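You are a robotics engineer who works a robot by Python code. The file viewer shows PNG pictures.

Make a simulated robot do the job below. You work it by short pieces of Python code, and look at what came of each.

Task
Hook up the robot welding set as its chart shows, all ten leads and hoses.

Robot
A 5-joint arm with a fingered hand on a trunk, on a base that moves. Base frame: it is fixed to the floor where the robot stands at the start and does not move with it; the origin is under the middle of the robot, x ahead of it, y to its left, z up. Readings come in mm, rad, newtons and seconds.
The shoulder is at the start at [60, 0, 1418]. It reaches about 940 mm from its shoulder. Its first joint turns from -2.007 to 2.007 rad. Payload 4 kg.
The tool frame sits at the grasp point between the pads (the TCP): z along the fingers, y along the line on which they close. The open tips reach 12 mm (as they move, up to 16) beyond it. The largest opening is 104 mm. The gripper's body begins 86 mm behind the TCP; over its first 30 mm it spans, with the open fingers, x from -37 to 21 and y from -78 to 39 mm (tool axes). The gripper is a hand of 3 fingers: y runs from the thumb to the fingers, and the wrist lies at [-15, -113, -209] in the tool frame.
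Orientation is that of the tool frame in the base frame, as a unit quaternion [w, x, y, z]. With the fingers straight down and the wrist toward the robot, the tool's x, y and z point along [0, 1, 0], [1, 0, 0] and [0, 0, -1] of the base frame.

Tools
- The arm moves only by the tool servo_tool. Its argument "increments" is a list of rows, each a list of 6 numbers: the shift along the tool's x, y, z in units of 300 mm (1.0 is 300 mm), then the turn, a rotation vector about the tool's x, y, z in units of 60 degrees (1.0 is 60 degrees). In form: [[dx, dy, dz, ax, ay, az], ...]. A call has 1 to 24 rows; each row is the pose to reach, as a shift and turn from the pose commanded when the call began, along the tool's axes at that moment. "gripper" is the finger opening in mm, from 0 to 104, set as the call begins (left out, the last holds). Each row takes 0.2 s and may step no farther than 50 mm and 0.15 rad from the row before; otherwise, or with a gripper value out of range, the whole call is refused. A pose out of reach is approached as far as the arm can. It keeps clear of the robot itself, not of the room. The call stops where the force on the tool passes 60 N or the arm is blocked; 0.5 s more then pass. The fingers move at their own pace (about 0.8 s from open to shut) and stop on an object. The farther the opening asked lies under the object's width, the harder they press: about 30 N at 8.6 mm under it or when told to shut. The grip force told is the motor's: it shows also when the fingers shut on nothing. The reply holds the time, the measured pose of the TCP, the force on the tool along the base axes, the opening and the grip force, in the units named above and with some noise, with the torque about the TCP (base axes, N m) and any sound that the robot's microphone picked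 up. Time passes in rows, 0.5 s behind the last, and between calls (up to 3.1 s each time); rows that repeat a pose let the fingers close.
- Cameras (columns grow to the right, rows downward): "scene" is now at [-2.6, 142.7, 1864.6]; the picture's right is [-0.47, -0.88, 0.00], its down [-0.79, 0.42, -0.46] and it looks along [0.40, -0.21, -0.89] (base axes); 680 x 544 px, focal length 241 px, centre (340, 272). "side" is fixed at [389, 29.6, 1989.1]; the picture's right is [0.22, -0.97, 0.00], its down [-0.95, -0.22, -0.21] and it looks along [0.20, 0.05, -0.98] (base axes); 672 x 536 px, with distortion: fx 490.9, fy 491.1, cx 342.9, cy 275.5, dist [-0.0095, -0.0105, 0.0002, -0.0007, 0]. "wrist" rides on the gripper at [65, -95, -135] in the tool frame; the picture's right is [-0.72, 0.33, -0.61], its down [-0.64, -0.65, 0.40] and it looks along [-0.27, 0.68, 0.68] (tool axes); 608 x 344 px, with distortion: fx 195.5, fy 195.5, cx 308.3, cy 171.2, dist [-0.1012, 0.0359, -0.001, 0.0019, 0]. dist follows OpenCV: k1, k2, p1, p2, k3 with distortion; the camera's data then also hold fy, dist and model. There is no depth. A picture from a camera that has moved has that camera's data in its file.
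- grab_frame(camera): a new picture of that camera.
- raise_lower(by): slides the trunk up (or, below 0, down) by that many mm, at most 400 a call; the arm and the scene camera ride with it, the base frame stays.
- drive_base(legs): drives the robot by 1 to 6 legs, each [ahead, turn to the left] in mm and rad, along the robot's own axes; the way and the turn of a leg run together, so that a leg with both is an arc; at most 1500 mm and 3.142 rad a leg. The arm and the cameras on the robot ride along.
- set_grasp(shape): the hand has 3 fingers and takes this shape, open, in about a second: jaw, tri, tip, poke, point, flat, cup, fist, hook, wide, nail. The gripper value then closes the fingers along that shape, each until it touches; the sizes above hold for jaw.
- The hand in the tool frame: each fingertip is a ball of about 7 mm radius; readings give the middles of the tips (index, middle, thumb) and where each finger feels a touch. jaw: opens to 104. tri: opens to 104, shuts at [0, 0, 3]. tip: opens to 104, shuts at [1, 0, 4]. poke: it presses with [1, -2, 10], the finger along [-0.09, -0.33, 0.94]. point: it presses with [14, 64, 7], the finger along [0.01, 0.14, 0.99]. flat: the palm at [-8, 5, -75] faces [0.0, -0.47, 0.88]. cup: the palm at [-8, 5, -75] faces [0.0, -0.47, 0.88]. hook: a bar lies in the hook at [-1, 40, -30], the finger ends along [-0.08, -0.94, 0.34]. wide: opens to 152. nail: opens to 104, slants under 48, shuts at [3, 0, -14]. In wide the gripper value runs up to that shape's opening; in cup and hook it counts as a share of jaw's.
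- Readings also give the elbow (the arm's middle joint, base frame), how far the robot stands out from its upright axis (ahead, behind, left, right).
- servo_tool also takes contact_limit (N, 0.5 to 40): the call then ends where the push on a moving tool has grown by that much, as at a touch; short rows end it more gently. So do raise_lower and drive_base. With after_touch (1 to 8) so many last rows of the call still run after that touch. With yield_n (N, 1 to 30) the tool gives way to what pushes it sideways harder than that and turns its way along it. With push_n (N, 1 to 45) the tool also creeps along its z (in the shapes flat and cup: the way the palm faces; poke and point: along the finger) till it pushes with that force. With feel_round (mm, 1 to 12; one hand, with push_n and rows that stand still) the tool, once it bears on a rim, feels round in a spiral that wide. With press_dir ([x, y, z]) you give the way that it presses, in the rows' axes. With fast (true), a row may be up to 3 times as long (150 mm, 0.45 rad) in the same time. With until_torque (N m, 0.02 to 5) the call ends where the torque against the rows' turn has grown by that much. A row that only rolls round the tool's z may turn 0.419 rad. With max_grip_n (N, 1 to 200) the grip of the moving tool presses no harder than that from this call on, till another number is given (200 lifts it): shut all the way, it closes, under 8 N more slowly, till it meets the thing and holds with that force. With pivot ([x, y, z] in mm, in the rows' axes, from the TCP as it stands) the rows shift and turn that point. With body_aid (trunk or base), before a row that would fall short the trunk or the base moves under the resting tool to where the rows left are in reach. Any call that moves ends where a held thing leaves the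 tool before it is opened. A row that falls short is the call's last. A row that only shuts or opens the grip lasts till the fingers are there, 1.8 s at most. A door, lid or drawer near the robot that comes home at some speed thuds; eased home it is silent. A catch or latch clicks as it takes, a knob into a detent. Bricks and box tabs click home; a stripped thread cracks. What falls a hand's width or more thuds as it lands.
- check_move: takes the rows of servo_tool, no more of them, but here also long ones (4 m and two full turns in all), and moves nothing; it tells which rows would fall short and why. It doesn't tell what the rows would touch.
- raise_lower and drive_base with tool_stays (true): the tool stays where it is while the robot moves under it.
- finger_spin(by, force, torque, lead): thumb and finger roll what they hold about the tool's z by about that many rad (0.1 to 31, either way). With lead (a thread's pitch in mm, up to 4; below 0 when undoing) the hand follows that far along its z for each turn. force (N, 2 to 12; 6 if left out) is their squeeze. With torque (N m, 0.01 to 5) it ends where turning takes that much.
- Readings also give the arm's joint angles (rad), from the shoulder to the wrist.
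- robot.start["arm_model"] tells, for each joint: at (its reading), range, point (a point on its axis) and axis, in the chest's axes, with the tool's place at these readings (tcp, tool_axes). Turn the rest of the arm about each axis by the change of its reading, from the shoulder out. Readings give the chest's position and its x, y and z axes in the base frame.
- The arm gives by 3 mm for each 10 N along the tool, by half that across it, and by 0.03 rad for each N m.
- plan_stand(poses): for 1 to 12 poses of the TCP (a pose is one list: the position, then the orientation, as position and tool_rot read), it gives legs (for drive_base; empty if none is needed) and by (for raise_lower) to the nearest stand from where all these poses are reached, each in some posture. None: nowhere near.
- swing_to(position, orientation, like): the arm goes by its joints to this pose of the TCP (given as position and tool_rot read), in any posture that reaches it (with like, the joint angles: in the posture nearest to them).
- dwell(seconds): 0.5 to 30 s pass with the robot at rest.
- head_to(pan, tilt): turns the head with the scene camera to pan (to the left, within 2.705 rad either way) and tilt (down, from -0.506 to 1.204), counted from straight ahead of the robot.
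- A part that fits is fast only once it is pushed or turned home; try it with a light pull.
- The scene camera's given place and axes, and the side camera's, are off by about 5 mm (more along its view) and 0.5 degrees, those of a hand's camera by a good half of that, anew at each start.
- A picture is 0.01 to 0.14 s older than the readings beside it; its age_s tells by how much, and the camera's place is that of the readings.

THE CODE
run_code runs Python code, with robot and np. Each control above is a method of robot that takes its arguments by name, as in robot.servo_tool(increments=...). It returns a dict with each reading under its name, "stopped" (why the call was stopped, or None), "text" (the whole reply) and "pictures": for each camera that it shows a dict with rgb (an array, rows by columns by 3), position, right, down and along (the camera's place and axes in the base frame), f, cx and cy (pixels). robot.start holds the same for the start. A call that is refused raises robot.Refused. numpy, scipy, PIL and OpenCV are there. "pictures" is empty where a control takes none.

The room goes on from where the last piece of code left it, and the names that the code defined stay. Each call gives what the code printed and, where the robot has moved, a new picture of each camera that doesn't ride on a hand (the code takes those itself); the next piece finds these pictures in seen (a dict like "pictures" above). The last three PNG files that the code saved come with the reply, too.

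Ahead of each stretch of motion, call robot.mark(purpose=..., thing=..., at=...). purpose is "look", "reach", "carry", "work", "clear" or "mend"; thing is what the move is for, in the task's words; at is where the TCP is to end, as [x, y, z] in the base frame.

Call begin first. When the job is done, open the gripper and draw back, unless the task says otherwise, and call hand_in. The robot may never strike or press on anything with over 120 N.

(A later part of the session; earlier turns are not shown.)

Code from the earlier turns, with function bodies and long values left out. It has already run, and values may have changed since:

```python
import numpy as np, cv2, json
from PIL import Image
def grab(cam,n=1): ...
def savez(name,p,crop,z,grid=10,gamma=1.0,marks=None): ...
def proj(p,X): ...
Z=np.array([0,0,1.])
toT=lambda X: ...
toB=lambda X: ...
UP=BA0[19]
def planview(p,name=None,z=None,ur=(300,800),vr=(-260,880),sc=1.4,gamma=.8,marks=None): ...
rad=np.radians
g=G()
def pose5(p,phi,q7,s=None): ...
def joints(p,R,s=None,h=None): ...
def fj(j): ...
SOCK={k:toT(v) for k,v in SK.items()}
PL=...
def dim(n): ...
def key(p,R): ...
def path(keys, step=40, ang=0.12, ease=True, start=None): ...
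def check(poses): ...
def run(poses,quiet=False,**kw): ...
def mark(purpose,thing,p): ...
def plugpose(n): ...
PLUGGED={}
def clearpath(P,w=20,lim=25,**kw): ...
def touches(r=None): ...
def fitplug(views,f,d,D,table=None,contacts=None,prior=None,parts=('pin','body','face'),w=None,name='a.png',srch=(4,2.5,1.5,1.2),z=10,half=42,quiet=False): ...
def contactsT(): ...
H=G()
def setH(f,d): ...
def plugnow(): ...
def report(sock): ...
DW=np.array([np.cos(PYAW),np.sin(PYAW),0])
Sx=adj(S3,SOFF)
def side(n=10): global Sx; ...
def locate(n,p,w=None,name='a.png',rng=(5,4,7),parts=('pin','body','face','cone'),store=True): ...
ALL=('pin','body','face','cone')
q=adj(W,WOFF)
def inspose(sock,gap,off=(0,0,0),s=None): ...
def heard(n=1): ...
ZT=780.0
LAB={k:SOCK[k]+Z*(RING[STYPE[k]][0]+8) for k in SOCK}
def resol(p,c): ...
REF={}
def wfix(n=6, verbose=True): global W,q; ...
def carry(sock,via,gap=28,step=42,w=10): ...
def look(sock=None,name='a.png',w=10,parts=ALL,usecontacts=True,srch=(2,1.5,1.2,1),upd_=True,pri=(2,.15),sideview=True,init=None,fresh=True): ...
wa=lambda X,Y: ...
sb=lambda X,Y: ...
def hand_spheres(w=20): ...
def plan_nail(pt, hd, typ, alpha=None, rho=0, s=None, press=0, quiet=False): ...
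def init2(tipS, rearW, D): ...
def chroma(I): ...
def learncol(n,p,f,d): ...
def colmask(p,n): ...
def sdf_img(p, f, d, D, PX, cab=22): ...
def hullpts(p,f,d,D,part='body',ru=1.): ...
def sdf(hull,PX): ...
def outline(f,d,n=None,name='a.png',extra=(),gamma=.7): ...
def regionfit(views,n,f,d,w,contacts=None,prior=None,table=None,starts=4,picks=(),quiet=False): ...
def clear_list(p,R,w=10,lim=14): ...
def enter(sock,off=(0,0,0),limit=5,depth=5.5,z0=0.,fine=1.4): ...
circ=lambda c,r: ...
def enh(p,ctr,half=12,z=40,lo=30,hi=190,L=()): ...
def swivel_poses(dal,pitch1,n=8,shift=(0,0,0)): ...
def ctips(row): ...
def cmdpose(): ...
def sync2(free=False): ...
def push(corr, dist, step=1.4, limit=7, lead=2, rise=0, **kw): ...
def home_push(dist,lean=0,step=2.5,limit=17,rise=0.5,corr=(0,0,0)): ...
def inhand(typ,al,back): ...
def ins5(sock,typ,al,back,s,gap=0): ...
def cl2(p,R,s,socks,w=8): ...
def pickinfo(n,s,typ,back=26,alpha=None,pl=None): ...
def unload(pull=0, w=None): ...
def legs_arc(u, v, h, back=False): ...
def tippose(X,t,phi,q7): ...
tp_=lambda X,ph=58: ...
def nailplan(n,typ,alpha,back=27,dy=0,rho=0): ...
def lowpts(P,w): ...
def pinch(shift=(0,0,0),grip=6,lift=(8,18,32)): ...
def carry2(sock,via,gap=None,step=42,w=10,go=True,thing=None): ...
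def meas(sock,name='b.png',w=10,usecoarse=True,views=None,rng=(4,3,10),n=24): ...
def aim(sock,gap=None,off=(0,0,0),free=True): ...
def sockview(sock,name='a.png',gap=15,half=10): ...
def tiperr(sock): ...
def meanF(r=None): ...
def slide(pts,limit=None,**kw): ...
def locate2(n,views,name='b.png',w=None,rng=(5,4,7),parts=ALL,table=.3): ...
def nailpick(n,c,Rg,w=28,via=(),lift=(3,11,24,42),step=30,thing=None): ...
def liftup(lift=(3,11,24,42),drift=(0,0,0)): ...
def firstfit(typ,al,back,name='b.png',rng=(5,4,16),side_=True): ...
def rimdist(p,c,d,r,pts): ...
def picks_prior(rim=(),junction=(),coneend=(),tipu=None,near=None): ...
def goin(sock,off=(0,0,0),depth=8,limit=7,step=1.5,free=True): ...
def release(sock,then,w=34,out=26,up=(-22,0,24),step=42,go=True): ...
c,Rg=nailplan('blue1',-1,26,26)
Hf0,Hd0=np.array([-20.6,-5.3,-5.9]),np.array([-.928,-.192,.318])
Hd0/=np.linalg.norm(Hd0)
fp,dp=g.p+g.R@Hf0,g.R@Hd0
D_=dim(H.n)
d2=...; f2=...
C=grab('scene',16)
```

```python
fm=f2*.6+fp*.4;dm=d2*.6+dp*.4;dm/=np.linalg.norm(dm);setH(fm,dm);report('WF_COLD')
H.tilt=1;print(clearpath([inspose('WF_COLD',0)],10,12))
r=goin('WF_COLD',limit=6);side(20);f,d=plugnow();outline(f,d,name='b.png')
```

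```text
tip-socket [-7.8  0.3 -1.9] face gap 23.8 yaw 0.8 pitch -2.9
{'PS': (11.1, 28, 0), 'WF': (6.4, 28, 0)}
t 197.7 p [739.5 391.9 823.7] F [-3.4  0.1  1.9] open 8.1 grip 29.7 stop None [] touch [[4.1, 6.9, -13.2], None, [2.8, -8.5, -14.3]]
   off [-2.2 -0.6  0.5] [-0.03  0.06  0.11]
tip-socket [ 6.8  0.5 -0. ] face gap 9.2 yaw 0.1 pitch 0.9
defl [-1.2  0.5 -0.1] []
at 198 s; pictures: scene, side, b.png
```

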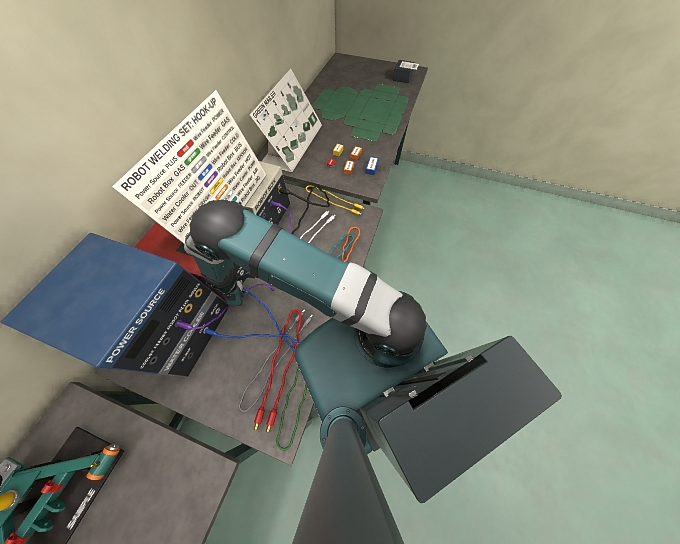

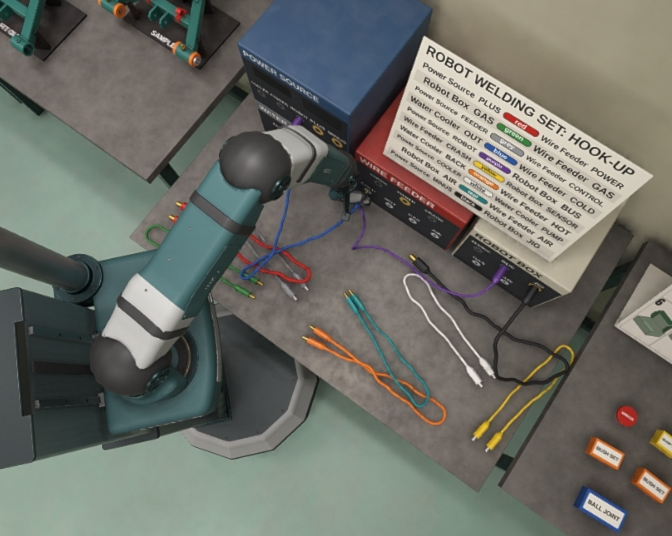

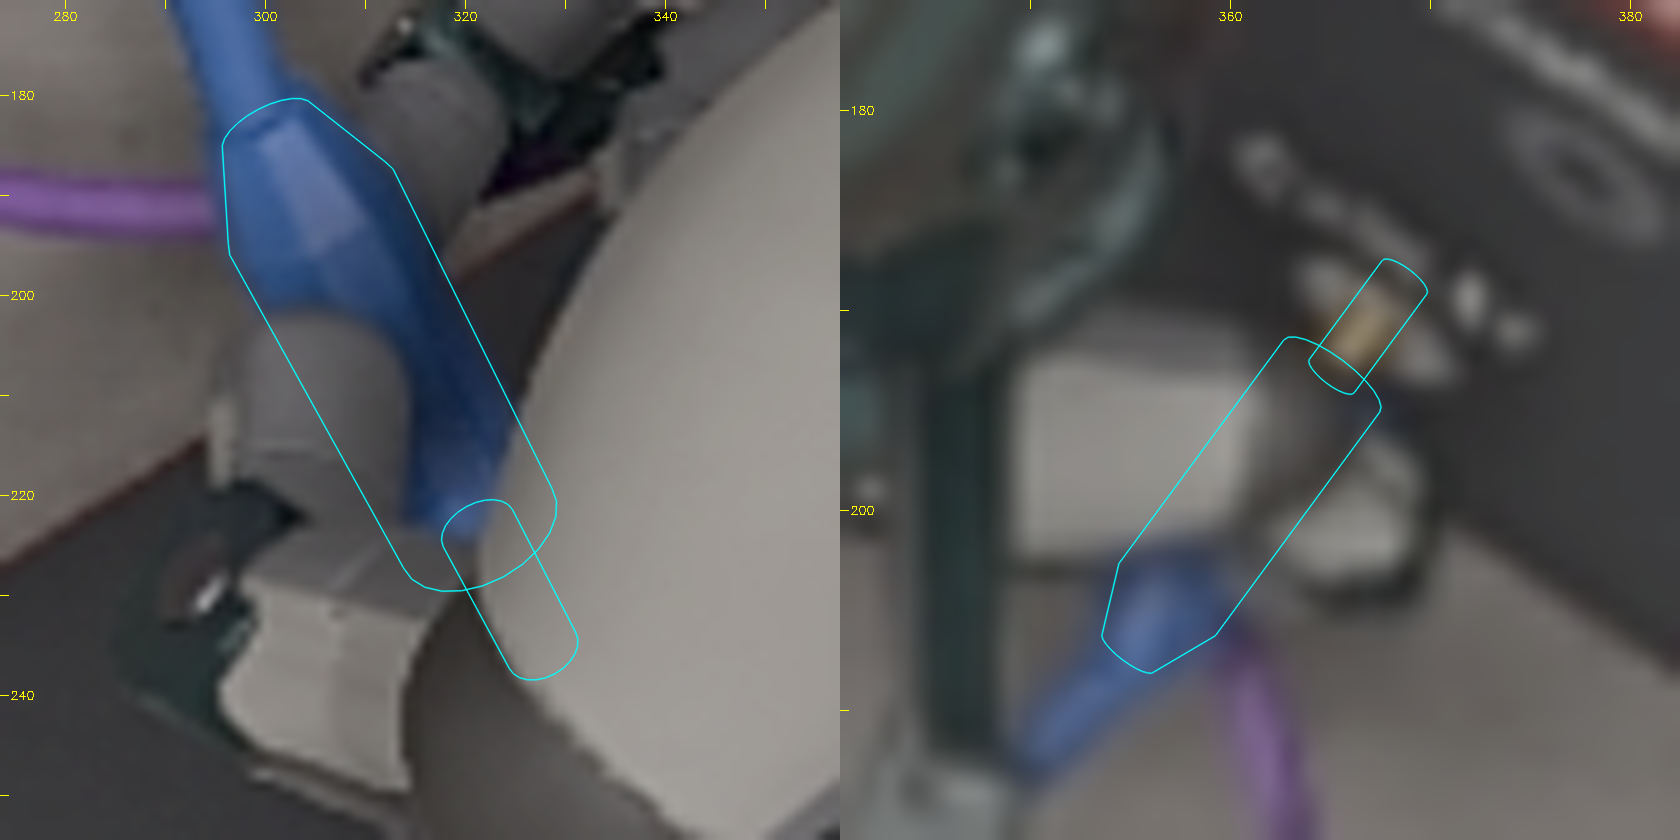

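```python
r=home_push(15,lean=2,rise=1.5,limit=16,step=3)
wfix(verbose=False);report('WF_COLD');print('defl',(g.p-g.cp).round(1))
if any('snap' in x for x in heard()):
    PL['white2']=(537.4,-90.5,-109);side();locate('white2',Sx,name=None)
    c,Rg=nailplan('white2',-1,40,27);kg=key(c,Rg)
    release('WF_COLD',[np.r_[650,380,930,rad(70),rad(-100)],np.r_[580,150,930,rad(50),rad(-70)],kg+[-6,10,75,0,0]],up=(-10,0,30),w=30,step=46)
    wfix();side();planview(Sx,'c.png');savez('a.png',q,(0,0,608,344),2,grid=20,gamma=.75);locate2('white2',[q],'b.png',w=30)
```

```text
t 198.9 p [750.4 391.8 824.1] F [-13.6  -1.6  -0.3] open 8.0 grip 30.6 stop None ['heard: snap'] touch [[4.3, 7.3, -13.5], None, [4.5, -7.8, -14.5]]
   off [-6.6 -0.8 -0.8] [0.01 0.31 0.09]
['heard: snap'] [0.02, -0.11, 0.1] [[4.0, 11.2, -14.6], [-8.8, -1.6, -58.4], [5.5, -12.0, -16.4]]
tip-socket [17.1  1.   0.5] face gap -1.1 yaw 0.1 pitch 0.7
defl [-6.   0.9 -1. ]
face [538.9 -89.  787.9] heading -108.6 pitch -0.0 rb 8.2 n [50] rms 0.37 sd [0.4 0.3 0.2 0.9 0.5 0.2]
alpha 40.0 turn 4.2 D553 r470 radial-55 j1 -13 j2 1.34 j4 1.53 j6 -0.65 roll-54 pitch38 TCP [544.7 -74.1 779. ]
23 {} every row is in reach

  unloaded F [-3.2 -0.2 -0.7]
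t 205.0 p [539.6 -66.9 853.3] F [-0.3 -0.7 -1. ] open 31.2 grip 0.1 stop None [] touch [None, None, None]
   off [ 0.8 -2.8 -0.8] [ 0.05  0.23 -0.11]
camfix rings 1 labels 1 [ 1.06 -0.04 -0.09] sd [0.3  0.43 0.5 ] max res 1.0
face [538.  -88.1 787.9] heading -109.6 pitch 0.1 rb 8.1 n [73] rms 0.49 sd [0.2 0.3 0.2 0.5 0.4 0.1]
at 205 s; pictures: scene, side, c.png, a.png, b.png
```

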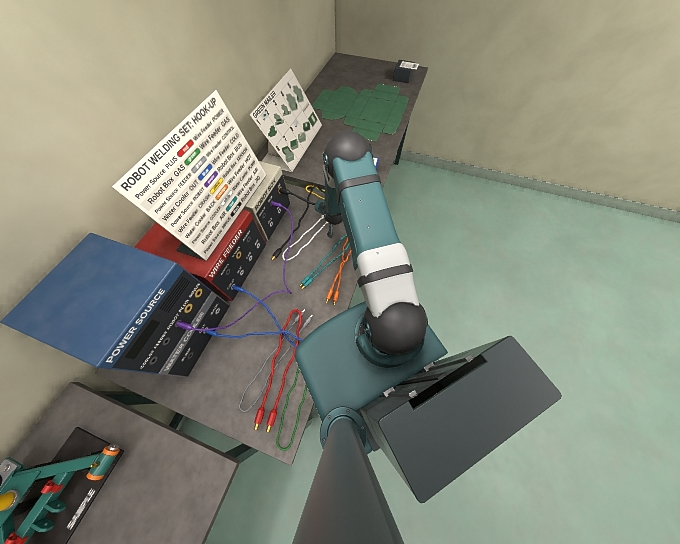

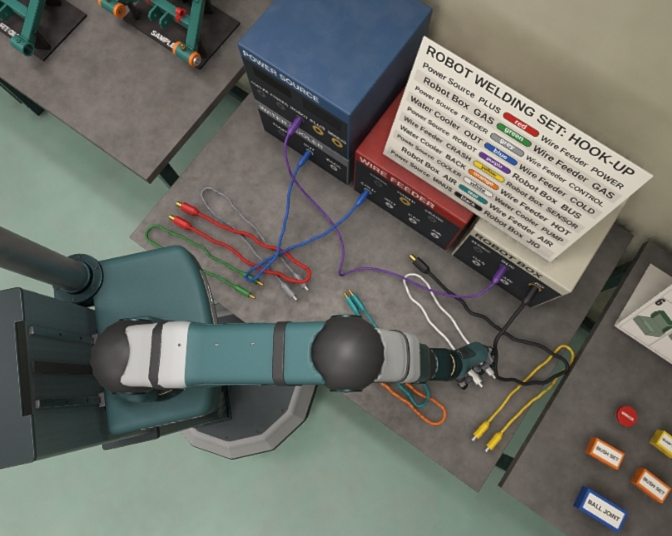

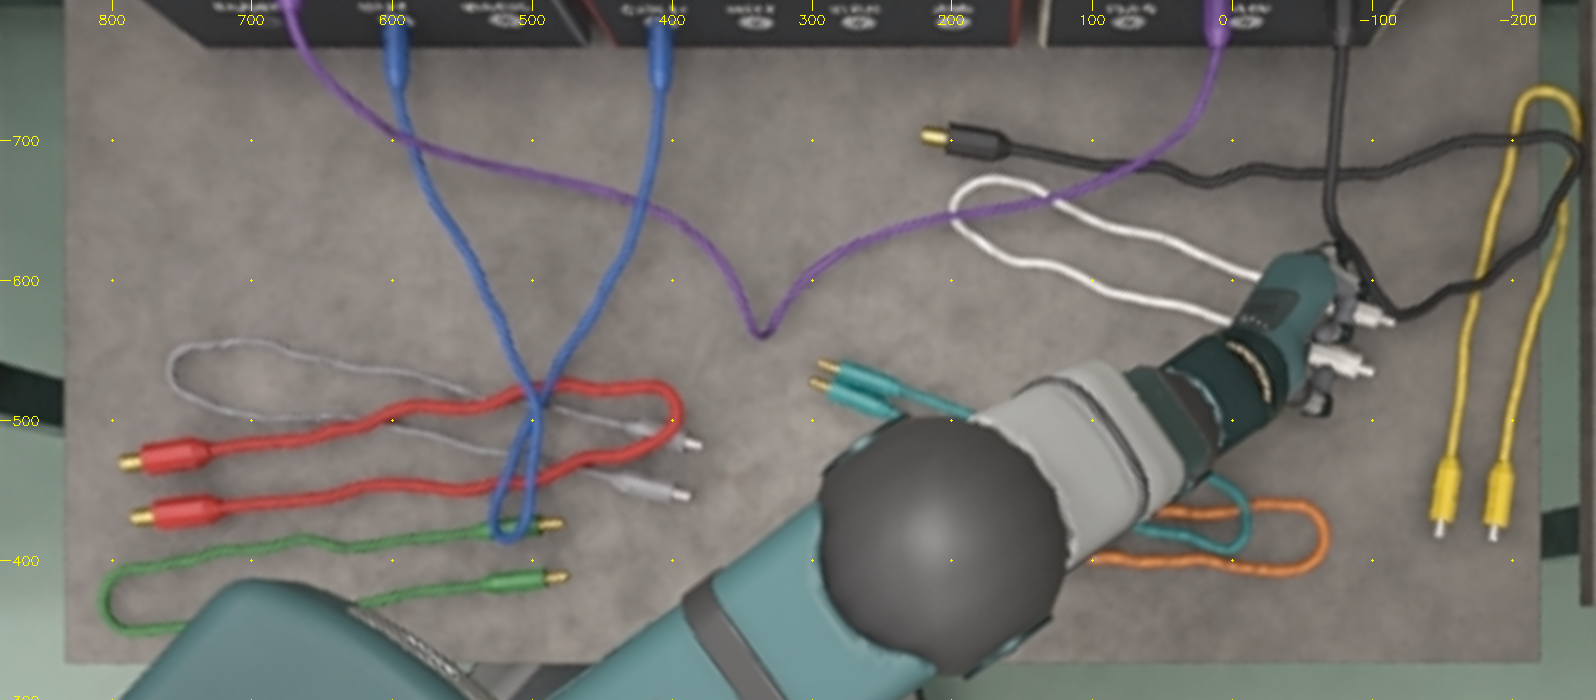

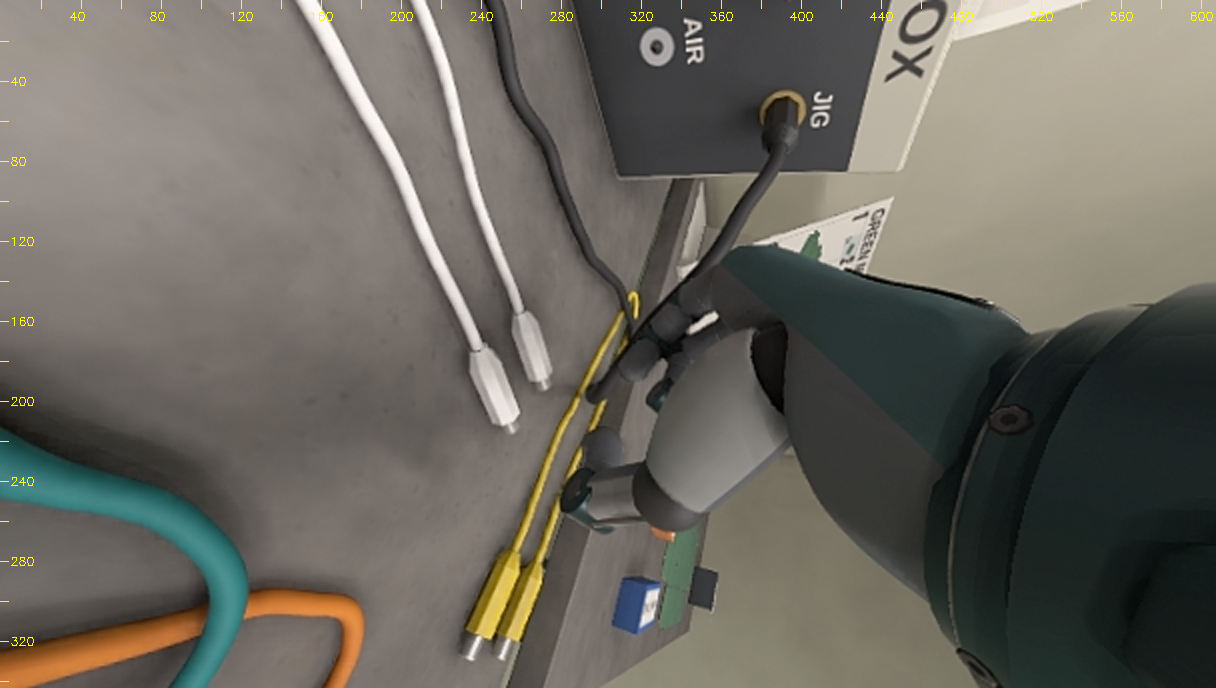

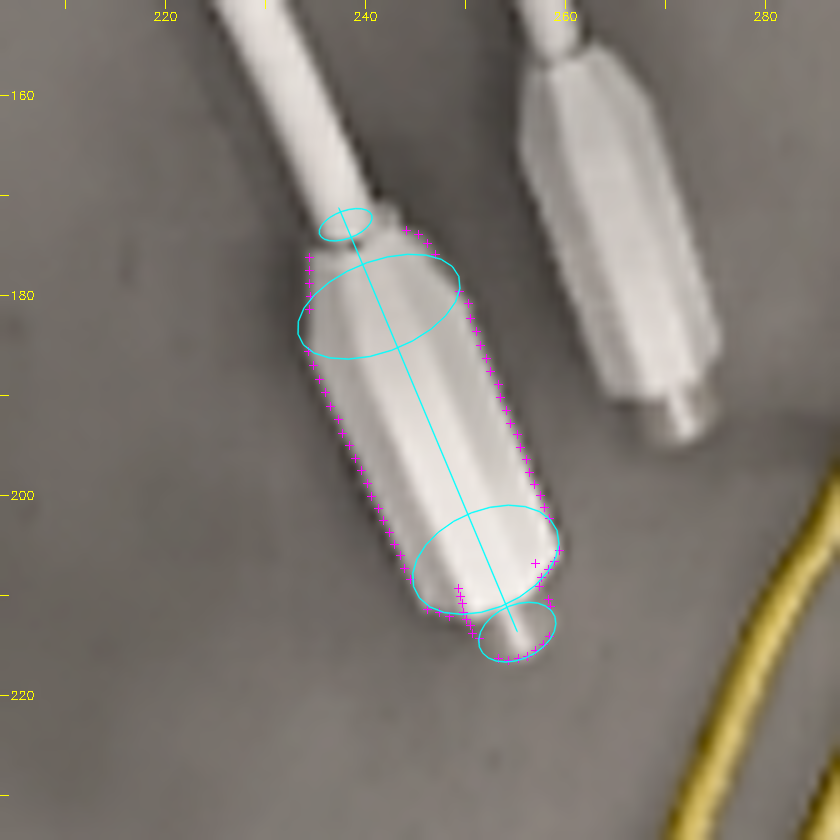

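```python
def nailpick(n,c,Rg,w=28,via=(),step=30,limit=None,low=(13,5,.5),slant=0):
    kg=key(c,Rg);yh=Rg[:,1]*[1,1,0];yh/=np.linalg.norm(yh)
    P=path(list(via)+[kg+np.r_[Z*24-yh*slant,0,0]],step=step);Q=[(c+Z*h-yh*slant*min(1,h/16),Rg) for h in low]
    ck=check(P+Q);assert ck.startswith('every'),ck
    H.n=n;mark('reach',n.rstrip('12')+' lead',c)
    if limit:
        run(P+Q[:1],gripper=w,quiet=True);r=run(Q[1:],contact_limit=limit,quiet=True)
        if r['stopped']:sync2()
    else:r=run(P+Q,gripper=w,quiet=True)
    print('  at table F',g.F.round(1),'z %.1f plan %.1f'%(g.p[2],c[2]),touches())
    if g.p[2]>c[2]+3.5:print('HIGH');return None
    pd=[float(x) for x in g.cR.T@-Z]
    r=run([(g.cp,g.cR)]*2,push_n=3,press_dir=pd,quiet=True);print('  pressed F',meanF().round(1),'z %.1f'%g.p[2])
    if any(t is not None and (t[2]<-17 or abs(t[1])>27) for t in touches()):print('ODD TOUCH');sync2();return None
    r=run([(g.cp,g.cR)]*4,gripper=0,max_grip_n=6,push_n=3,press_dir=pd);sync2()
    return r
def resync():
    sync2();g.off=g.off+(g.p-g.cp)*.7;sync2()
resync();c,Rg=nailplan('white2',-1,40,27.5,-4)
r=nailpick('white2',c,Rg,w=26,limit=6,low=(16,11,7,3.5,.5),slant=2)
if r and sum(t is not None for t in touches())>=2:
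    liftup(drift=(-6,4,0));firstfit(-1,36,27)
else:
    wfix();side();f,d,_=plugpose('white2');outline(f,d,name='b.png')
```

```text
alpha 40.0 turn 5.3 D551 r468 radial-55 j1 -13 j2 1.34 j4 1.54 j6 -0.65 roll-54 pitch38 TCP [544.5 -72.9 779. ]
  at table F [-0.2 -0.7  0.5] z 780.2 plan 779.0 [None, None, None]
t 208.0 p [539.9 -72.4 778.9] F [-0.5 -0.6  5. ] open 26.1 grip 0.0 stop None ['mean force: [0.0, 0.3, 1.34]'] touch [[5.9, 15.6, -7.1], None, [7.3, -16.2, -8.4]]
  pressed F [-0.1  0.3  1.3] z 778.9
t 209.3 p [542.4 -72.3 779. ] F [ 1.5 -0.2  2.8] open 13.2 grip 5.3 stop None ['mean force: [0.28, -0.35, 3.35]'] touch [[3.6, 6.9, -10.7], None, [1.3, -9.7, -12.6]]
t 211.0 p [535.1 -66.8 819. ] F [-0.2  0.3  0. ] open 10.0 grip 13.3 stop None [] touch [[0.9, 6.5, -10.0], None, [0.2, -8.8, -9.8]]
   off [-1.4  1.  -0.7] [-0.33  0.27  0.04]
[[3.6, 11.9, -12.2], [-8.8, -1.9, -59.6], [3.4, -13.9, -15.1]]
camfix rings 1 labels 1 [1.57 0.34 0.51] sd [0.36 0.53 0.62] max res 1.7
face [528.4 -84.6 827.7] heading -107.3 pitch -1.3 rb 7.8 n [22, 36] rms 0.89 sd [0.5 0.3 0.8 1.1 1.4 0.2]
in hand [-18.6  -2.6   6.2] [-0.745 -0.047  0.665] alpha 41.7 back 25.0
at 211 s; pictures: scene, side, b.png
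```

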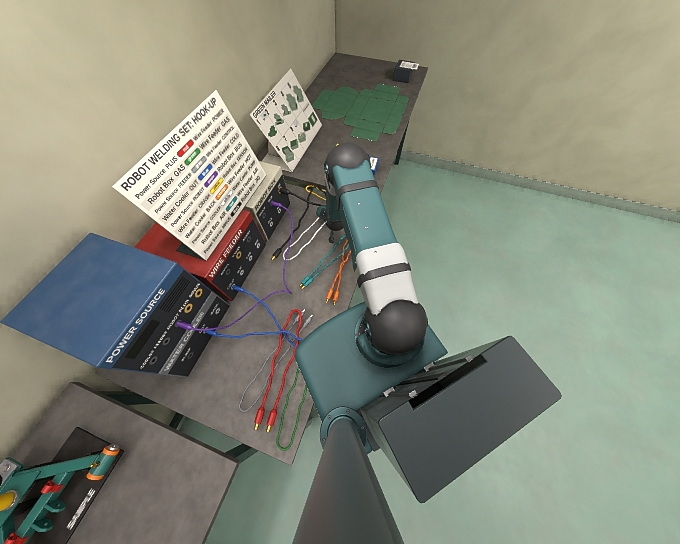

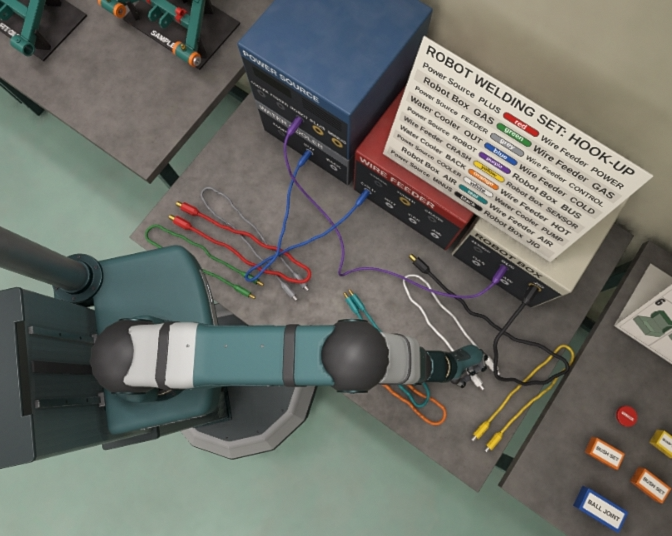

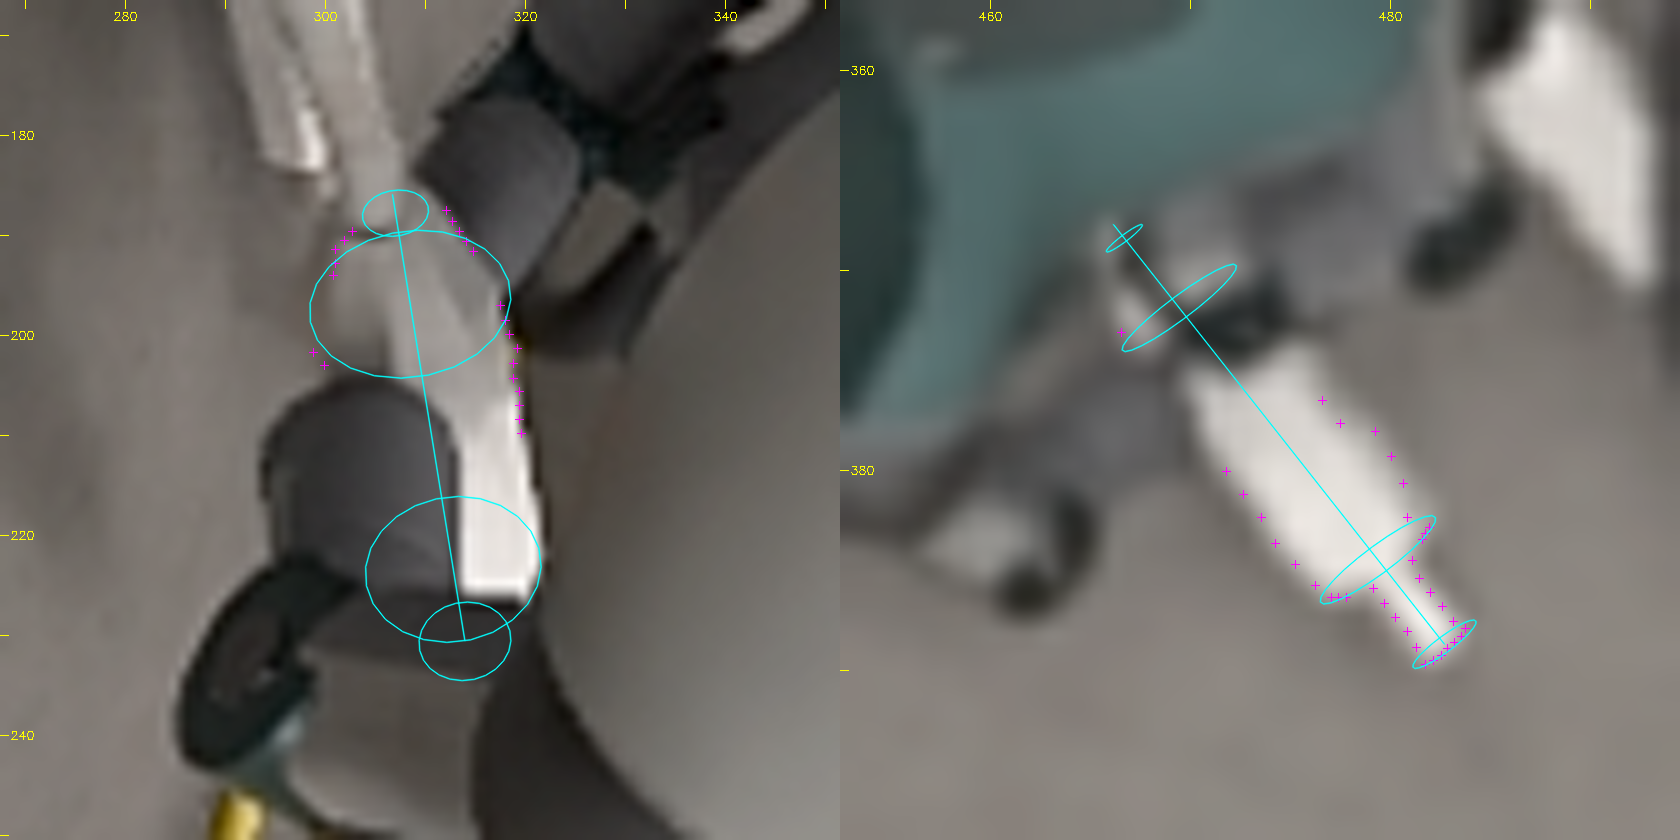

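```python
H.tilt=0
P=carry2('WC_PUMP',[(515,-20,890,.1),(525,150,960,.3),(580,400,975,.6),(615,600,945,.85),(670,668,870,1)],gap=21,step=46)
meas('WC_PUMP');print((toT(q['position'])-SOCK['WC_PUMP']).round());savez('a.png',q,(285,178,340,240),14,grid=5,gamma=.55);planview(Sx,'c.png')
```

```text
24 final D514 r472 radial24 j1 66 j2 1.11 j4 1.70 j6 -0.25 roll-92 pitch57 {} way {} would fall short: row 10, 11, 12, 13, 14, 15, 16, 17, 18 (row 10: joint 3 at its end (1 is at the shoulder); short by 25.0 mm and 0.07 rad; another posture of the arm reaches the last pose; with body_aid the robot looks for a place from which the rows are in reach)
fingertips at the last pose, as now bent (base frame): [[919.0, 359.0, 832.0], [902.0, 375.0, 876.0], [910.0, 338.0, 847.0]]
NOT RUN
camfix rings 1 labels 1 [1.57 0.34 0.51] sd [0.36 0.53 0.62] max res 1.7
face [528.5 -84.6 827.7] heading -107.3 pitch -1.4 rb 7.8 n [22, 36] rms 0.88 sd [0.5 0.3 0.8 1.1 1.4 0.2]
  moved in hand [0.1 0.  0. ] [0.  0.1 0. ]
  in hand [-18.6  -2.6   6.2] [-0.745 -0.046  0.666] defl [-1.   0.   0.6]
tip-socket [-241.7 -764.8  -11.6] face gap 239.3 yaw -107.4 pitch -1.4
[-289. -581.   42.]
at 211 s; pictures: scene, side, b.png, a.png, c.png
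```

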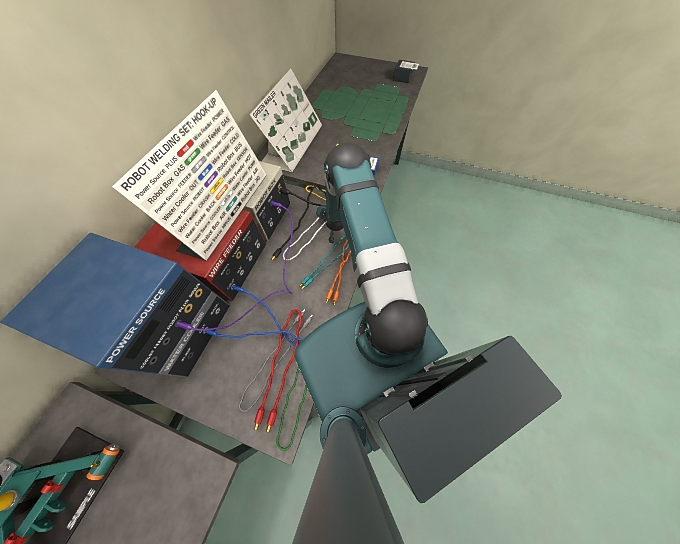

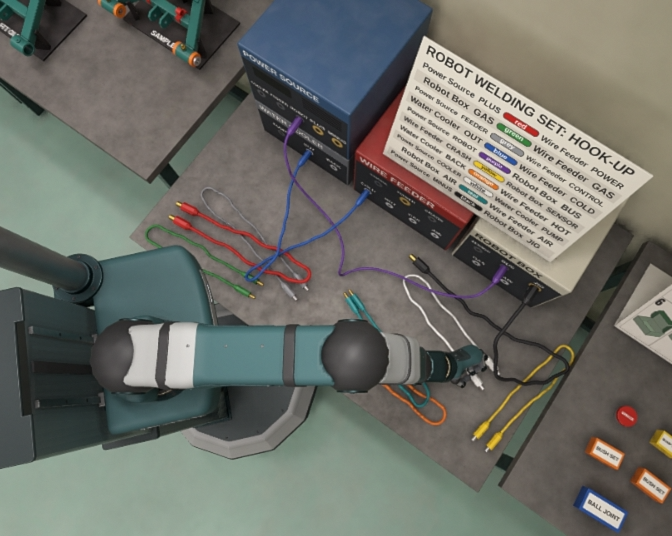

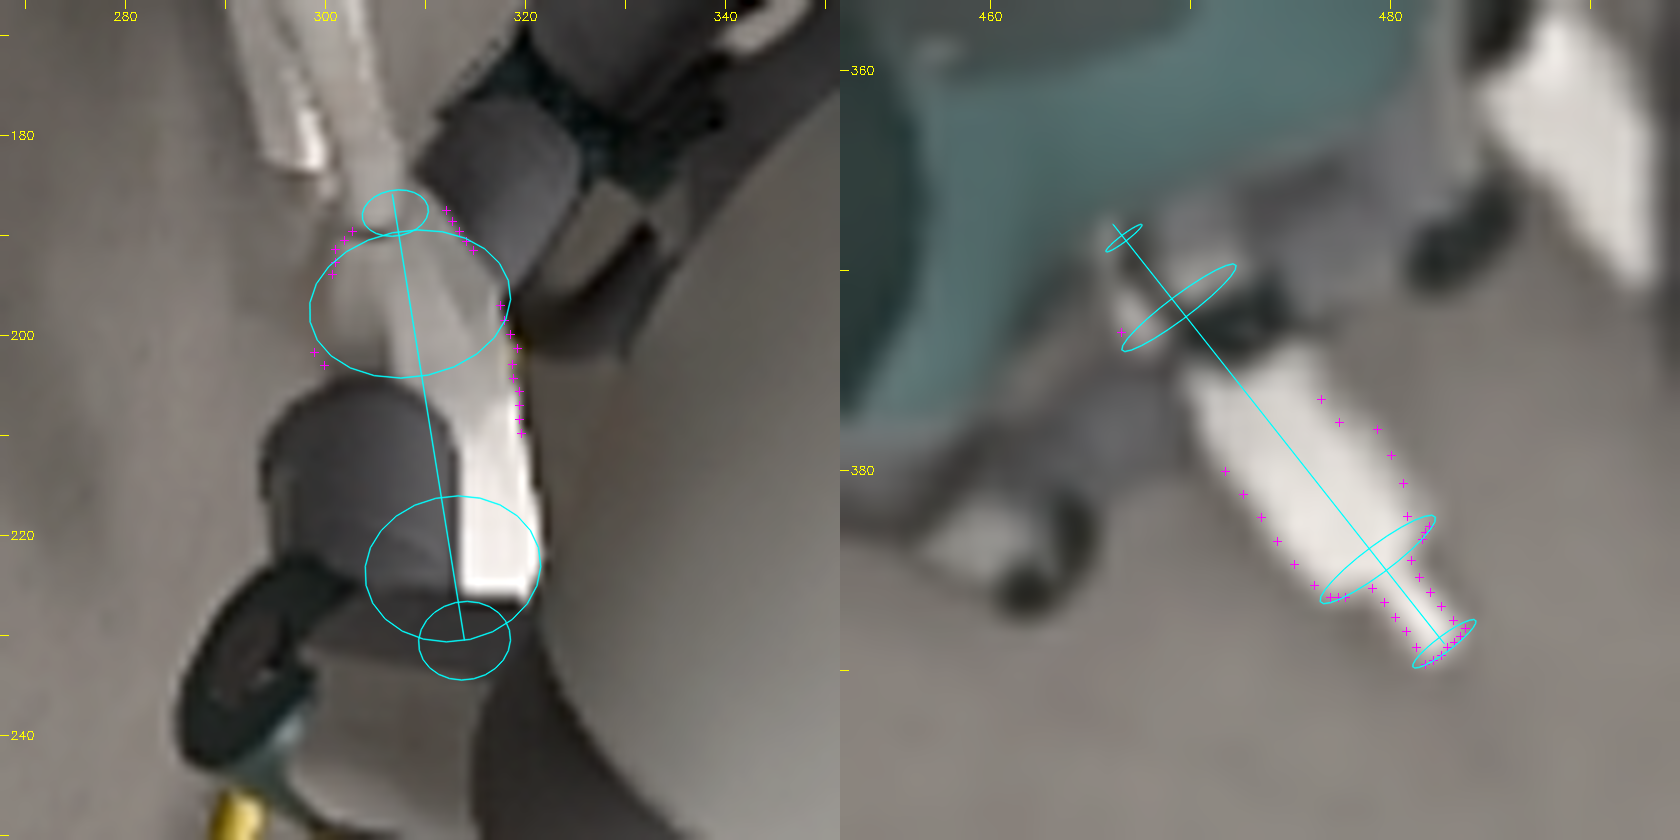

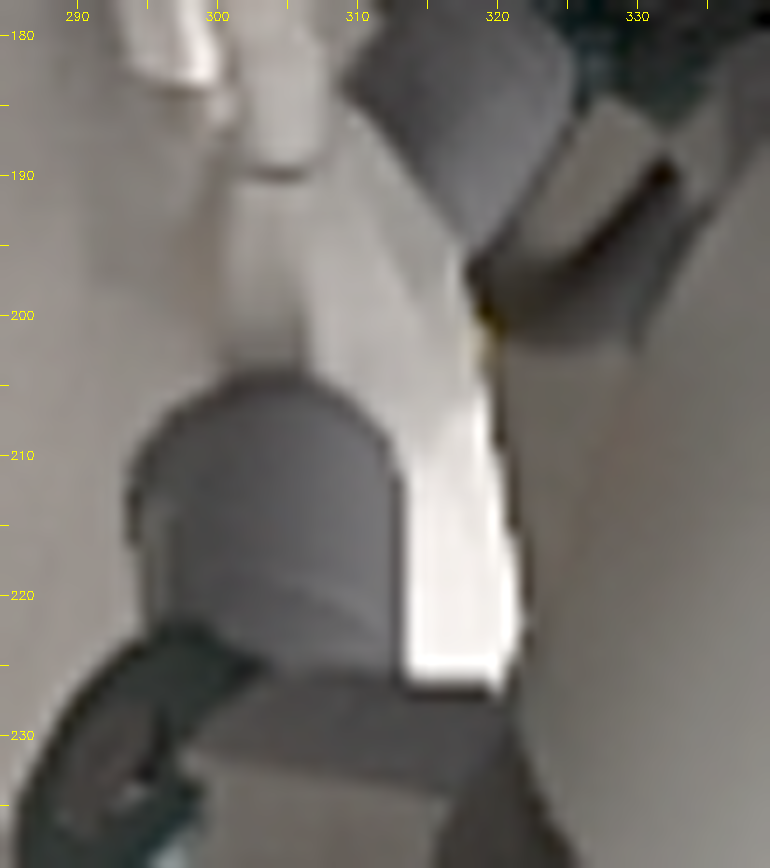

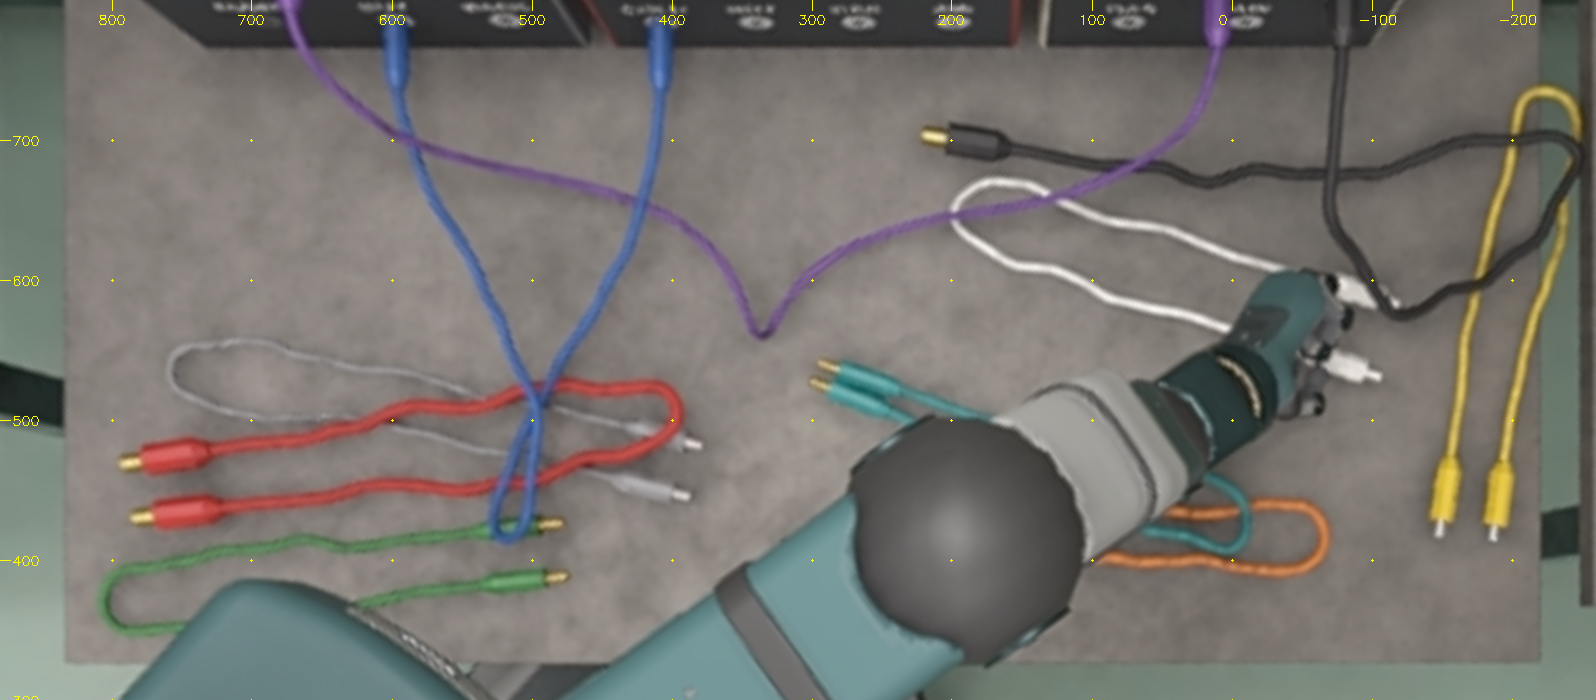

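```python
def carry2(sock,via,gap=None,step=42,w=10,go=True,pre=(-14,0,3)):
    gap=dim(H.n)['pin']+8 if gap is None else gap
    kc=key(g.cp,g.cR);k0=key(*inspose(sock,gap));p1,R1=inspose(sock,0)
    ks=[np.r_[v[:3],kc[3:]*(1-v[3])+k0[3:]*v[3]+[rad(v[4]) if len(v)>4 else 0,0]] for v in via]+[k0+np.r_[pre,0,0],k0]
    P=path(ks,step=step);cw=clearpath(P,w,12);ck=check(P);Ds=[joints(*x)['D'] for x in P]
    print(len(P),'final',fj(joints(p1,R1)),clearpath([(p1,R1)],w,15),'way',cw,'D %d..%d'%(min(Ds),max(Ds)),ck[:22] if ck.startswith('every') else ck[:200])
    if go and ck.startswith('every') and all(v[0]>2 for k,v in cw.items() if k!='table'):
        mark('carry',H.n.rstrip('12')+' lead',P[-1][0]);run(P);return True
    print('NOT RUN');return False
if carry2('WC_PUMP',[(520,-20,885,.1,3),(545,160,940,.3,14),(595,400,950,.6,18),(622,595,925,.85,8),(672,668,866,1)],gap=21,step=46):
    meas('WC_PUMP');print((toT(q['position'])-SOCK['WC_PUMP']).round());savez('a.png',q,(285,178,340,240),14,grid=5,gamma=.55);planview(Sx,'c.png')
```

```text
24 final D514 r472 radial24 j1 66 j2 1.11 j4 1.70 j6 -0.25 roll-92 pitch57 {} way {} D 337..504 every row is in reach

t 216.4 p [726.3 665.6 831.9] F [ 0.6 -0.7 -0.1] open 8.8 grip 13.4 stop None [] touch [[2.1, 6.7, -10.1], None, [0.1, -9.3, -9.7]]
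   off [-1.3 -0.7  0.5] [-0.2  -0.06  0.3 ]
camfix: no landmarks
face [741.7 673.5 840.7] heading 12.6 pitch 2.8 rb 8.2 n [20, 33] rms 0.76 sd [0.5 0.5 1.1 0.8 1.7 0.1]
  moved in hand [-0.6  4.2 -4.3] [-5.  9. -7.]
  in hand [-19.2   1.6   1.8] [-0.832  0.111  0.544] defl [-1.2 -0.7  0.6]
tip-socket [-13.2   7.4   2.3] face gap 24.8 yaw 12.5 pitch 2.8
[-173.  -62.   94.]
at 217 s; pictures: scene, side, b.png, a.png, c.png
```

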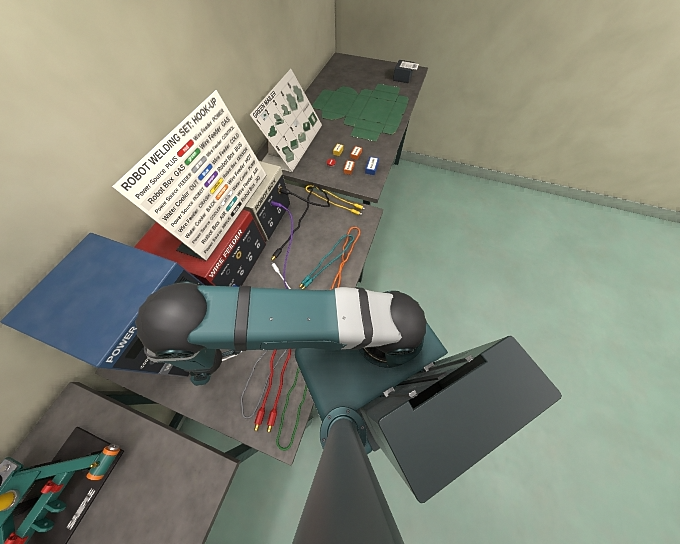

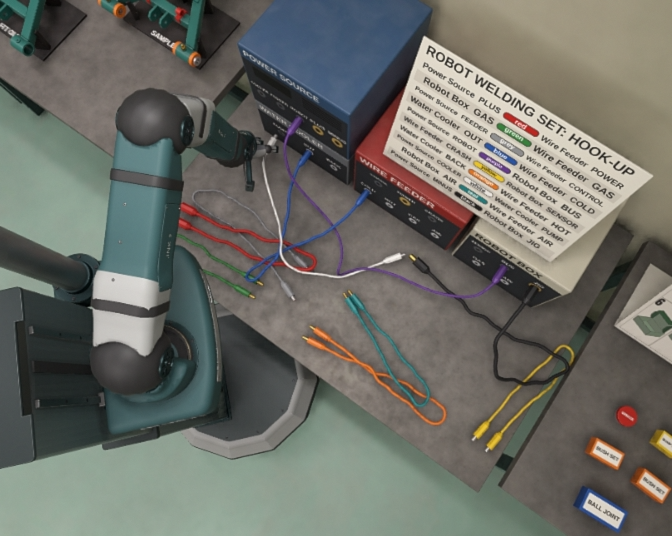

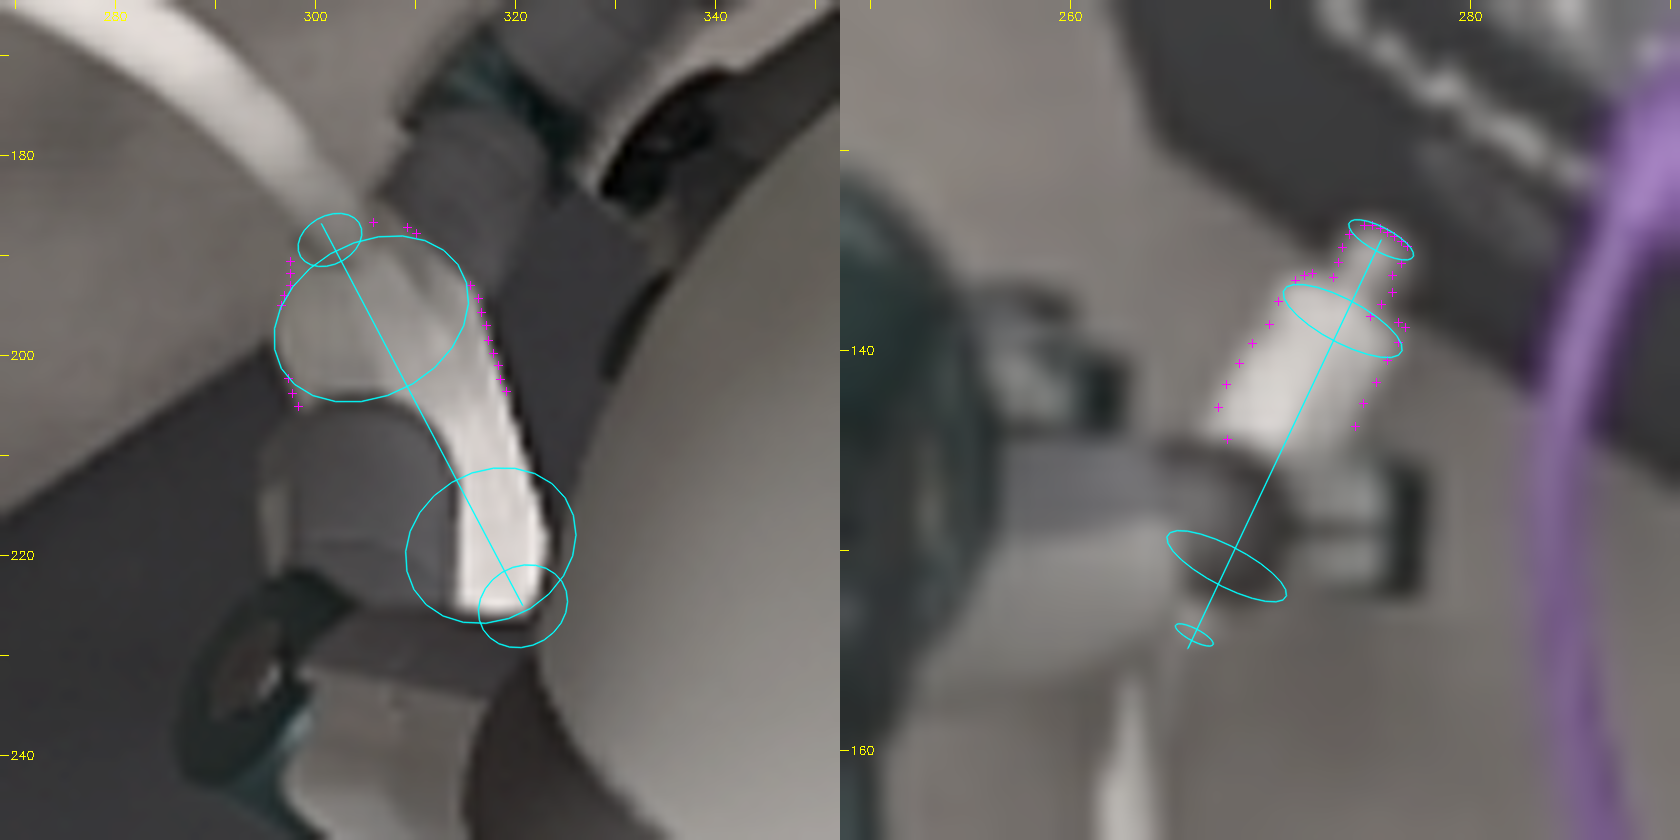

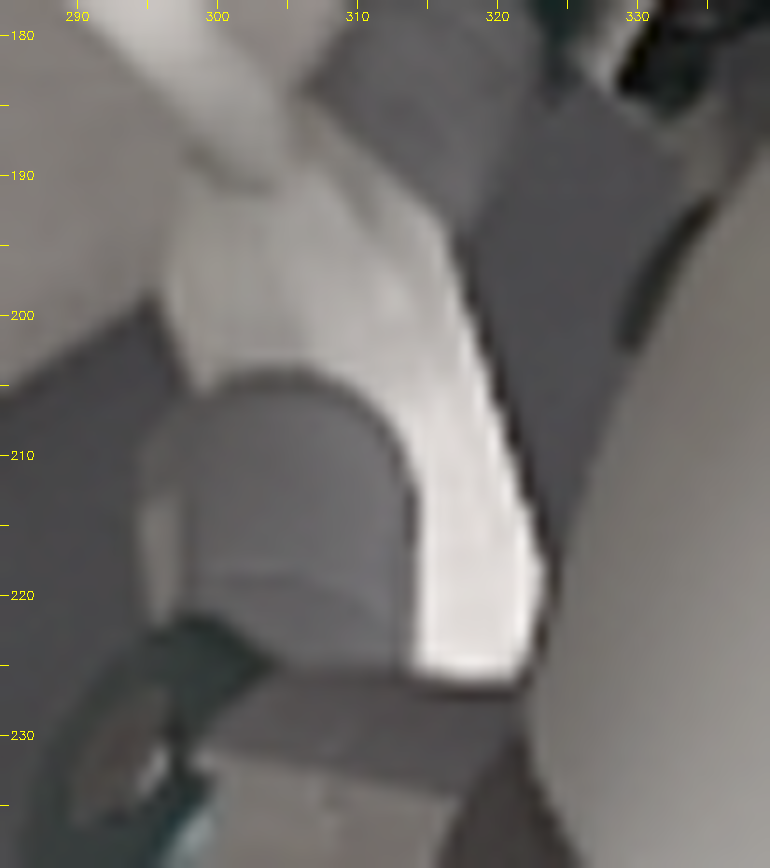

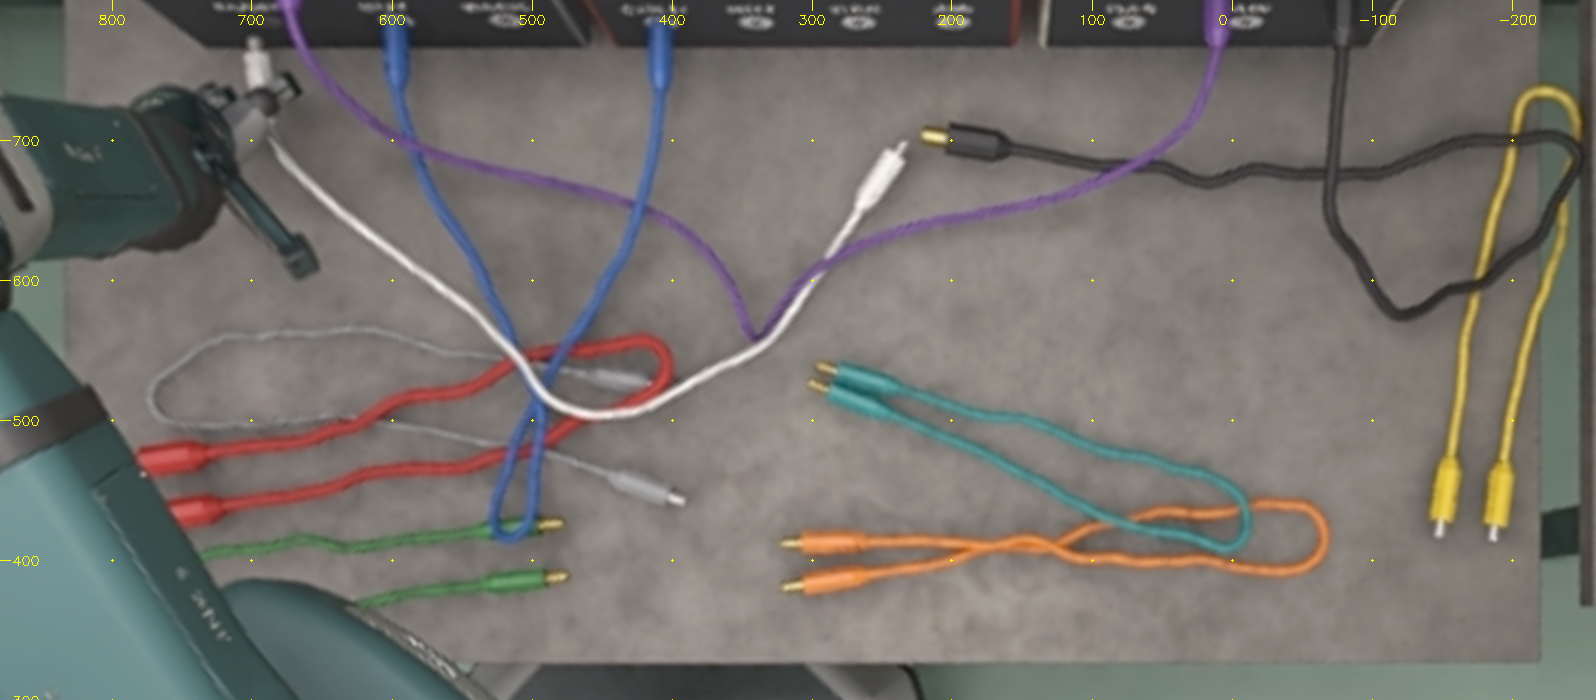

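```python
print(list(REF),{k:v.round(1) for k,v in LAB.items() if k.startswith('WC')})
L=[np.array([[UP,v_,ZT] for v_ in np.linspace(455,735,30)]),circ(SOCK['WC_OUT'],11.3),circ(SOCK['WC_BACK'],11.3),circ(SOCK['WC_PUMP'],11.7)]
im=savez(None,q,(0,0,608,344),2,grid=20,gamma=.7)
for l in L:cv2.polylines(im,[((proj(q,toB(l))+.5)*2*16).astype(np.int32)],False,(0,255,255),1,cv2.LINE_AA,4)
Image.fromarray(im).save('a.png');planview(Sx,'b.png',ur=(400,730),vr=(200,600),sc=3.2)
```

```text
['PS_ROBOT', 'PS_PLUS', 'PS_MINUS', 'WF_CONTROL', 'WF_POWER', 'tWF0', 'tWF1', 'tWF2', 'tWF3', 'WC_OUT', 'WC_BACK', 'WF_COLD', 'WF_HOT', 'tWF4', 'RB_BUS', 'RB_JIG', 'tRB3', 'WC_PUMP', 'tWC1', 'tWC2', 'tWC3', 'WF_CRASH', 'WF_GAS'] {'WC_PUMP': array([766.6, 668.8, 858.7]), 'WC_OUT': array([766.7, 578.8, 858.3]), 'WC_BACK': array([766.8, 503.9, 858.3])}
at 217 s; pictures: a.png, b.png
```

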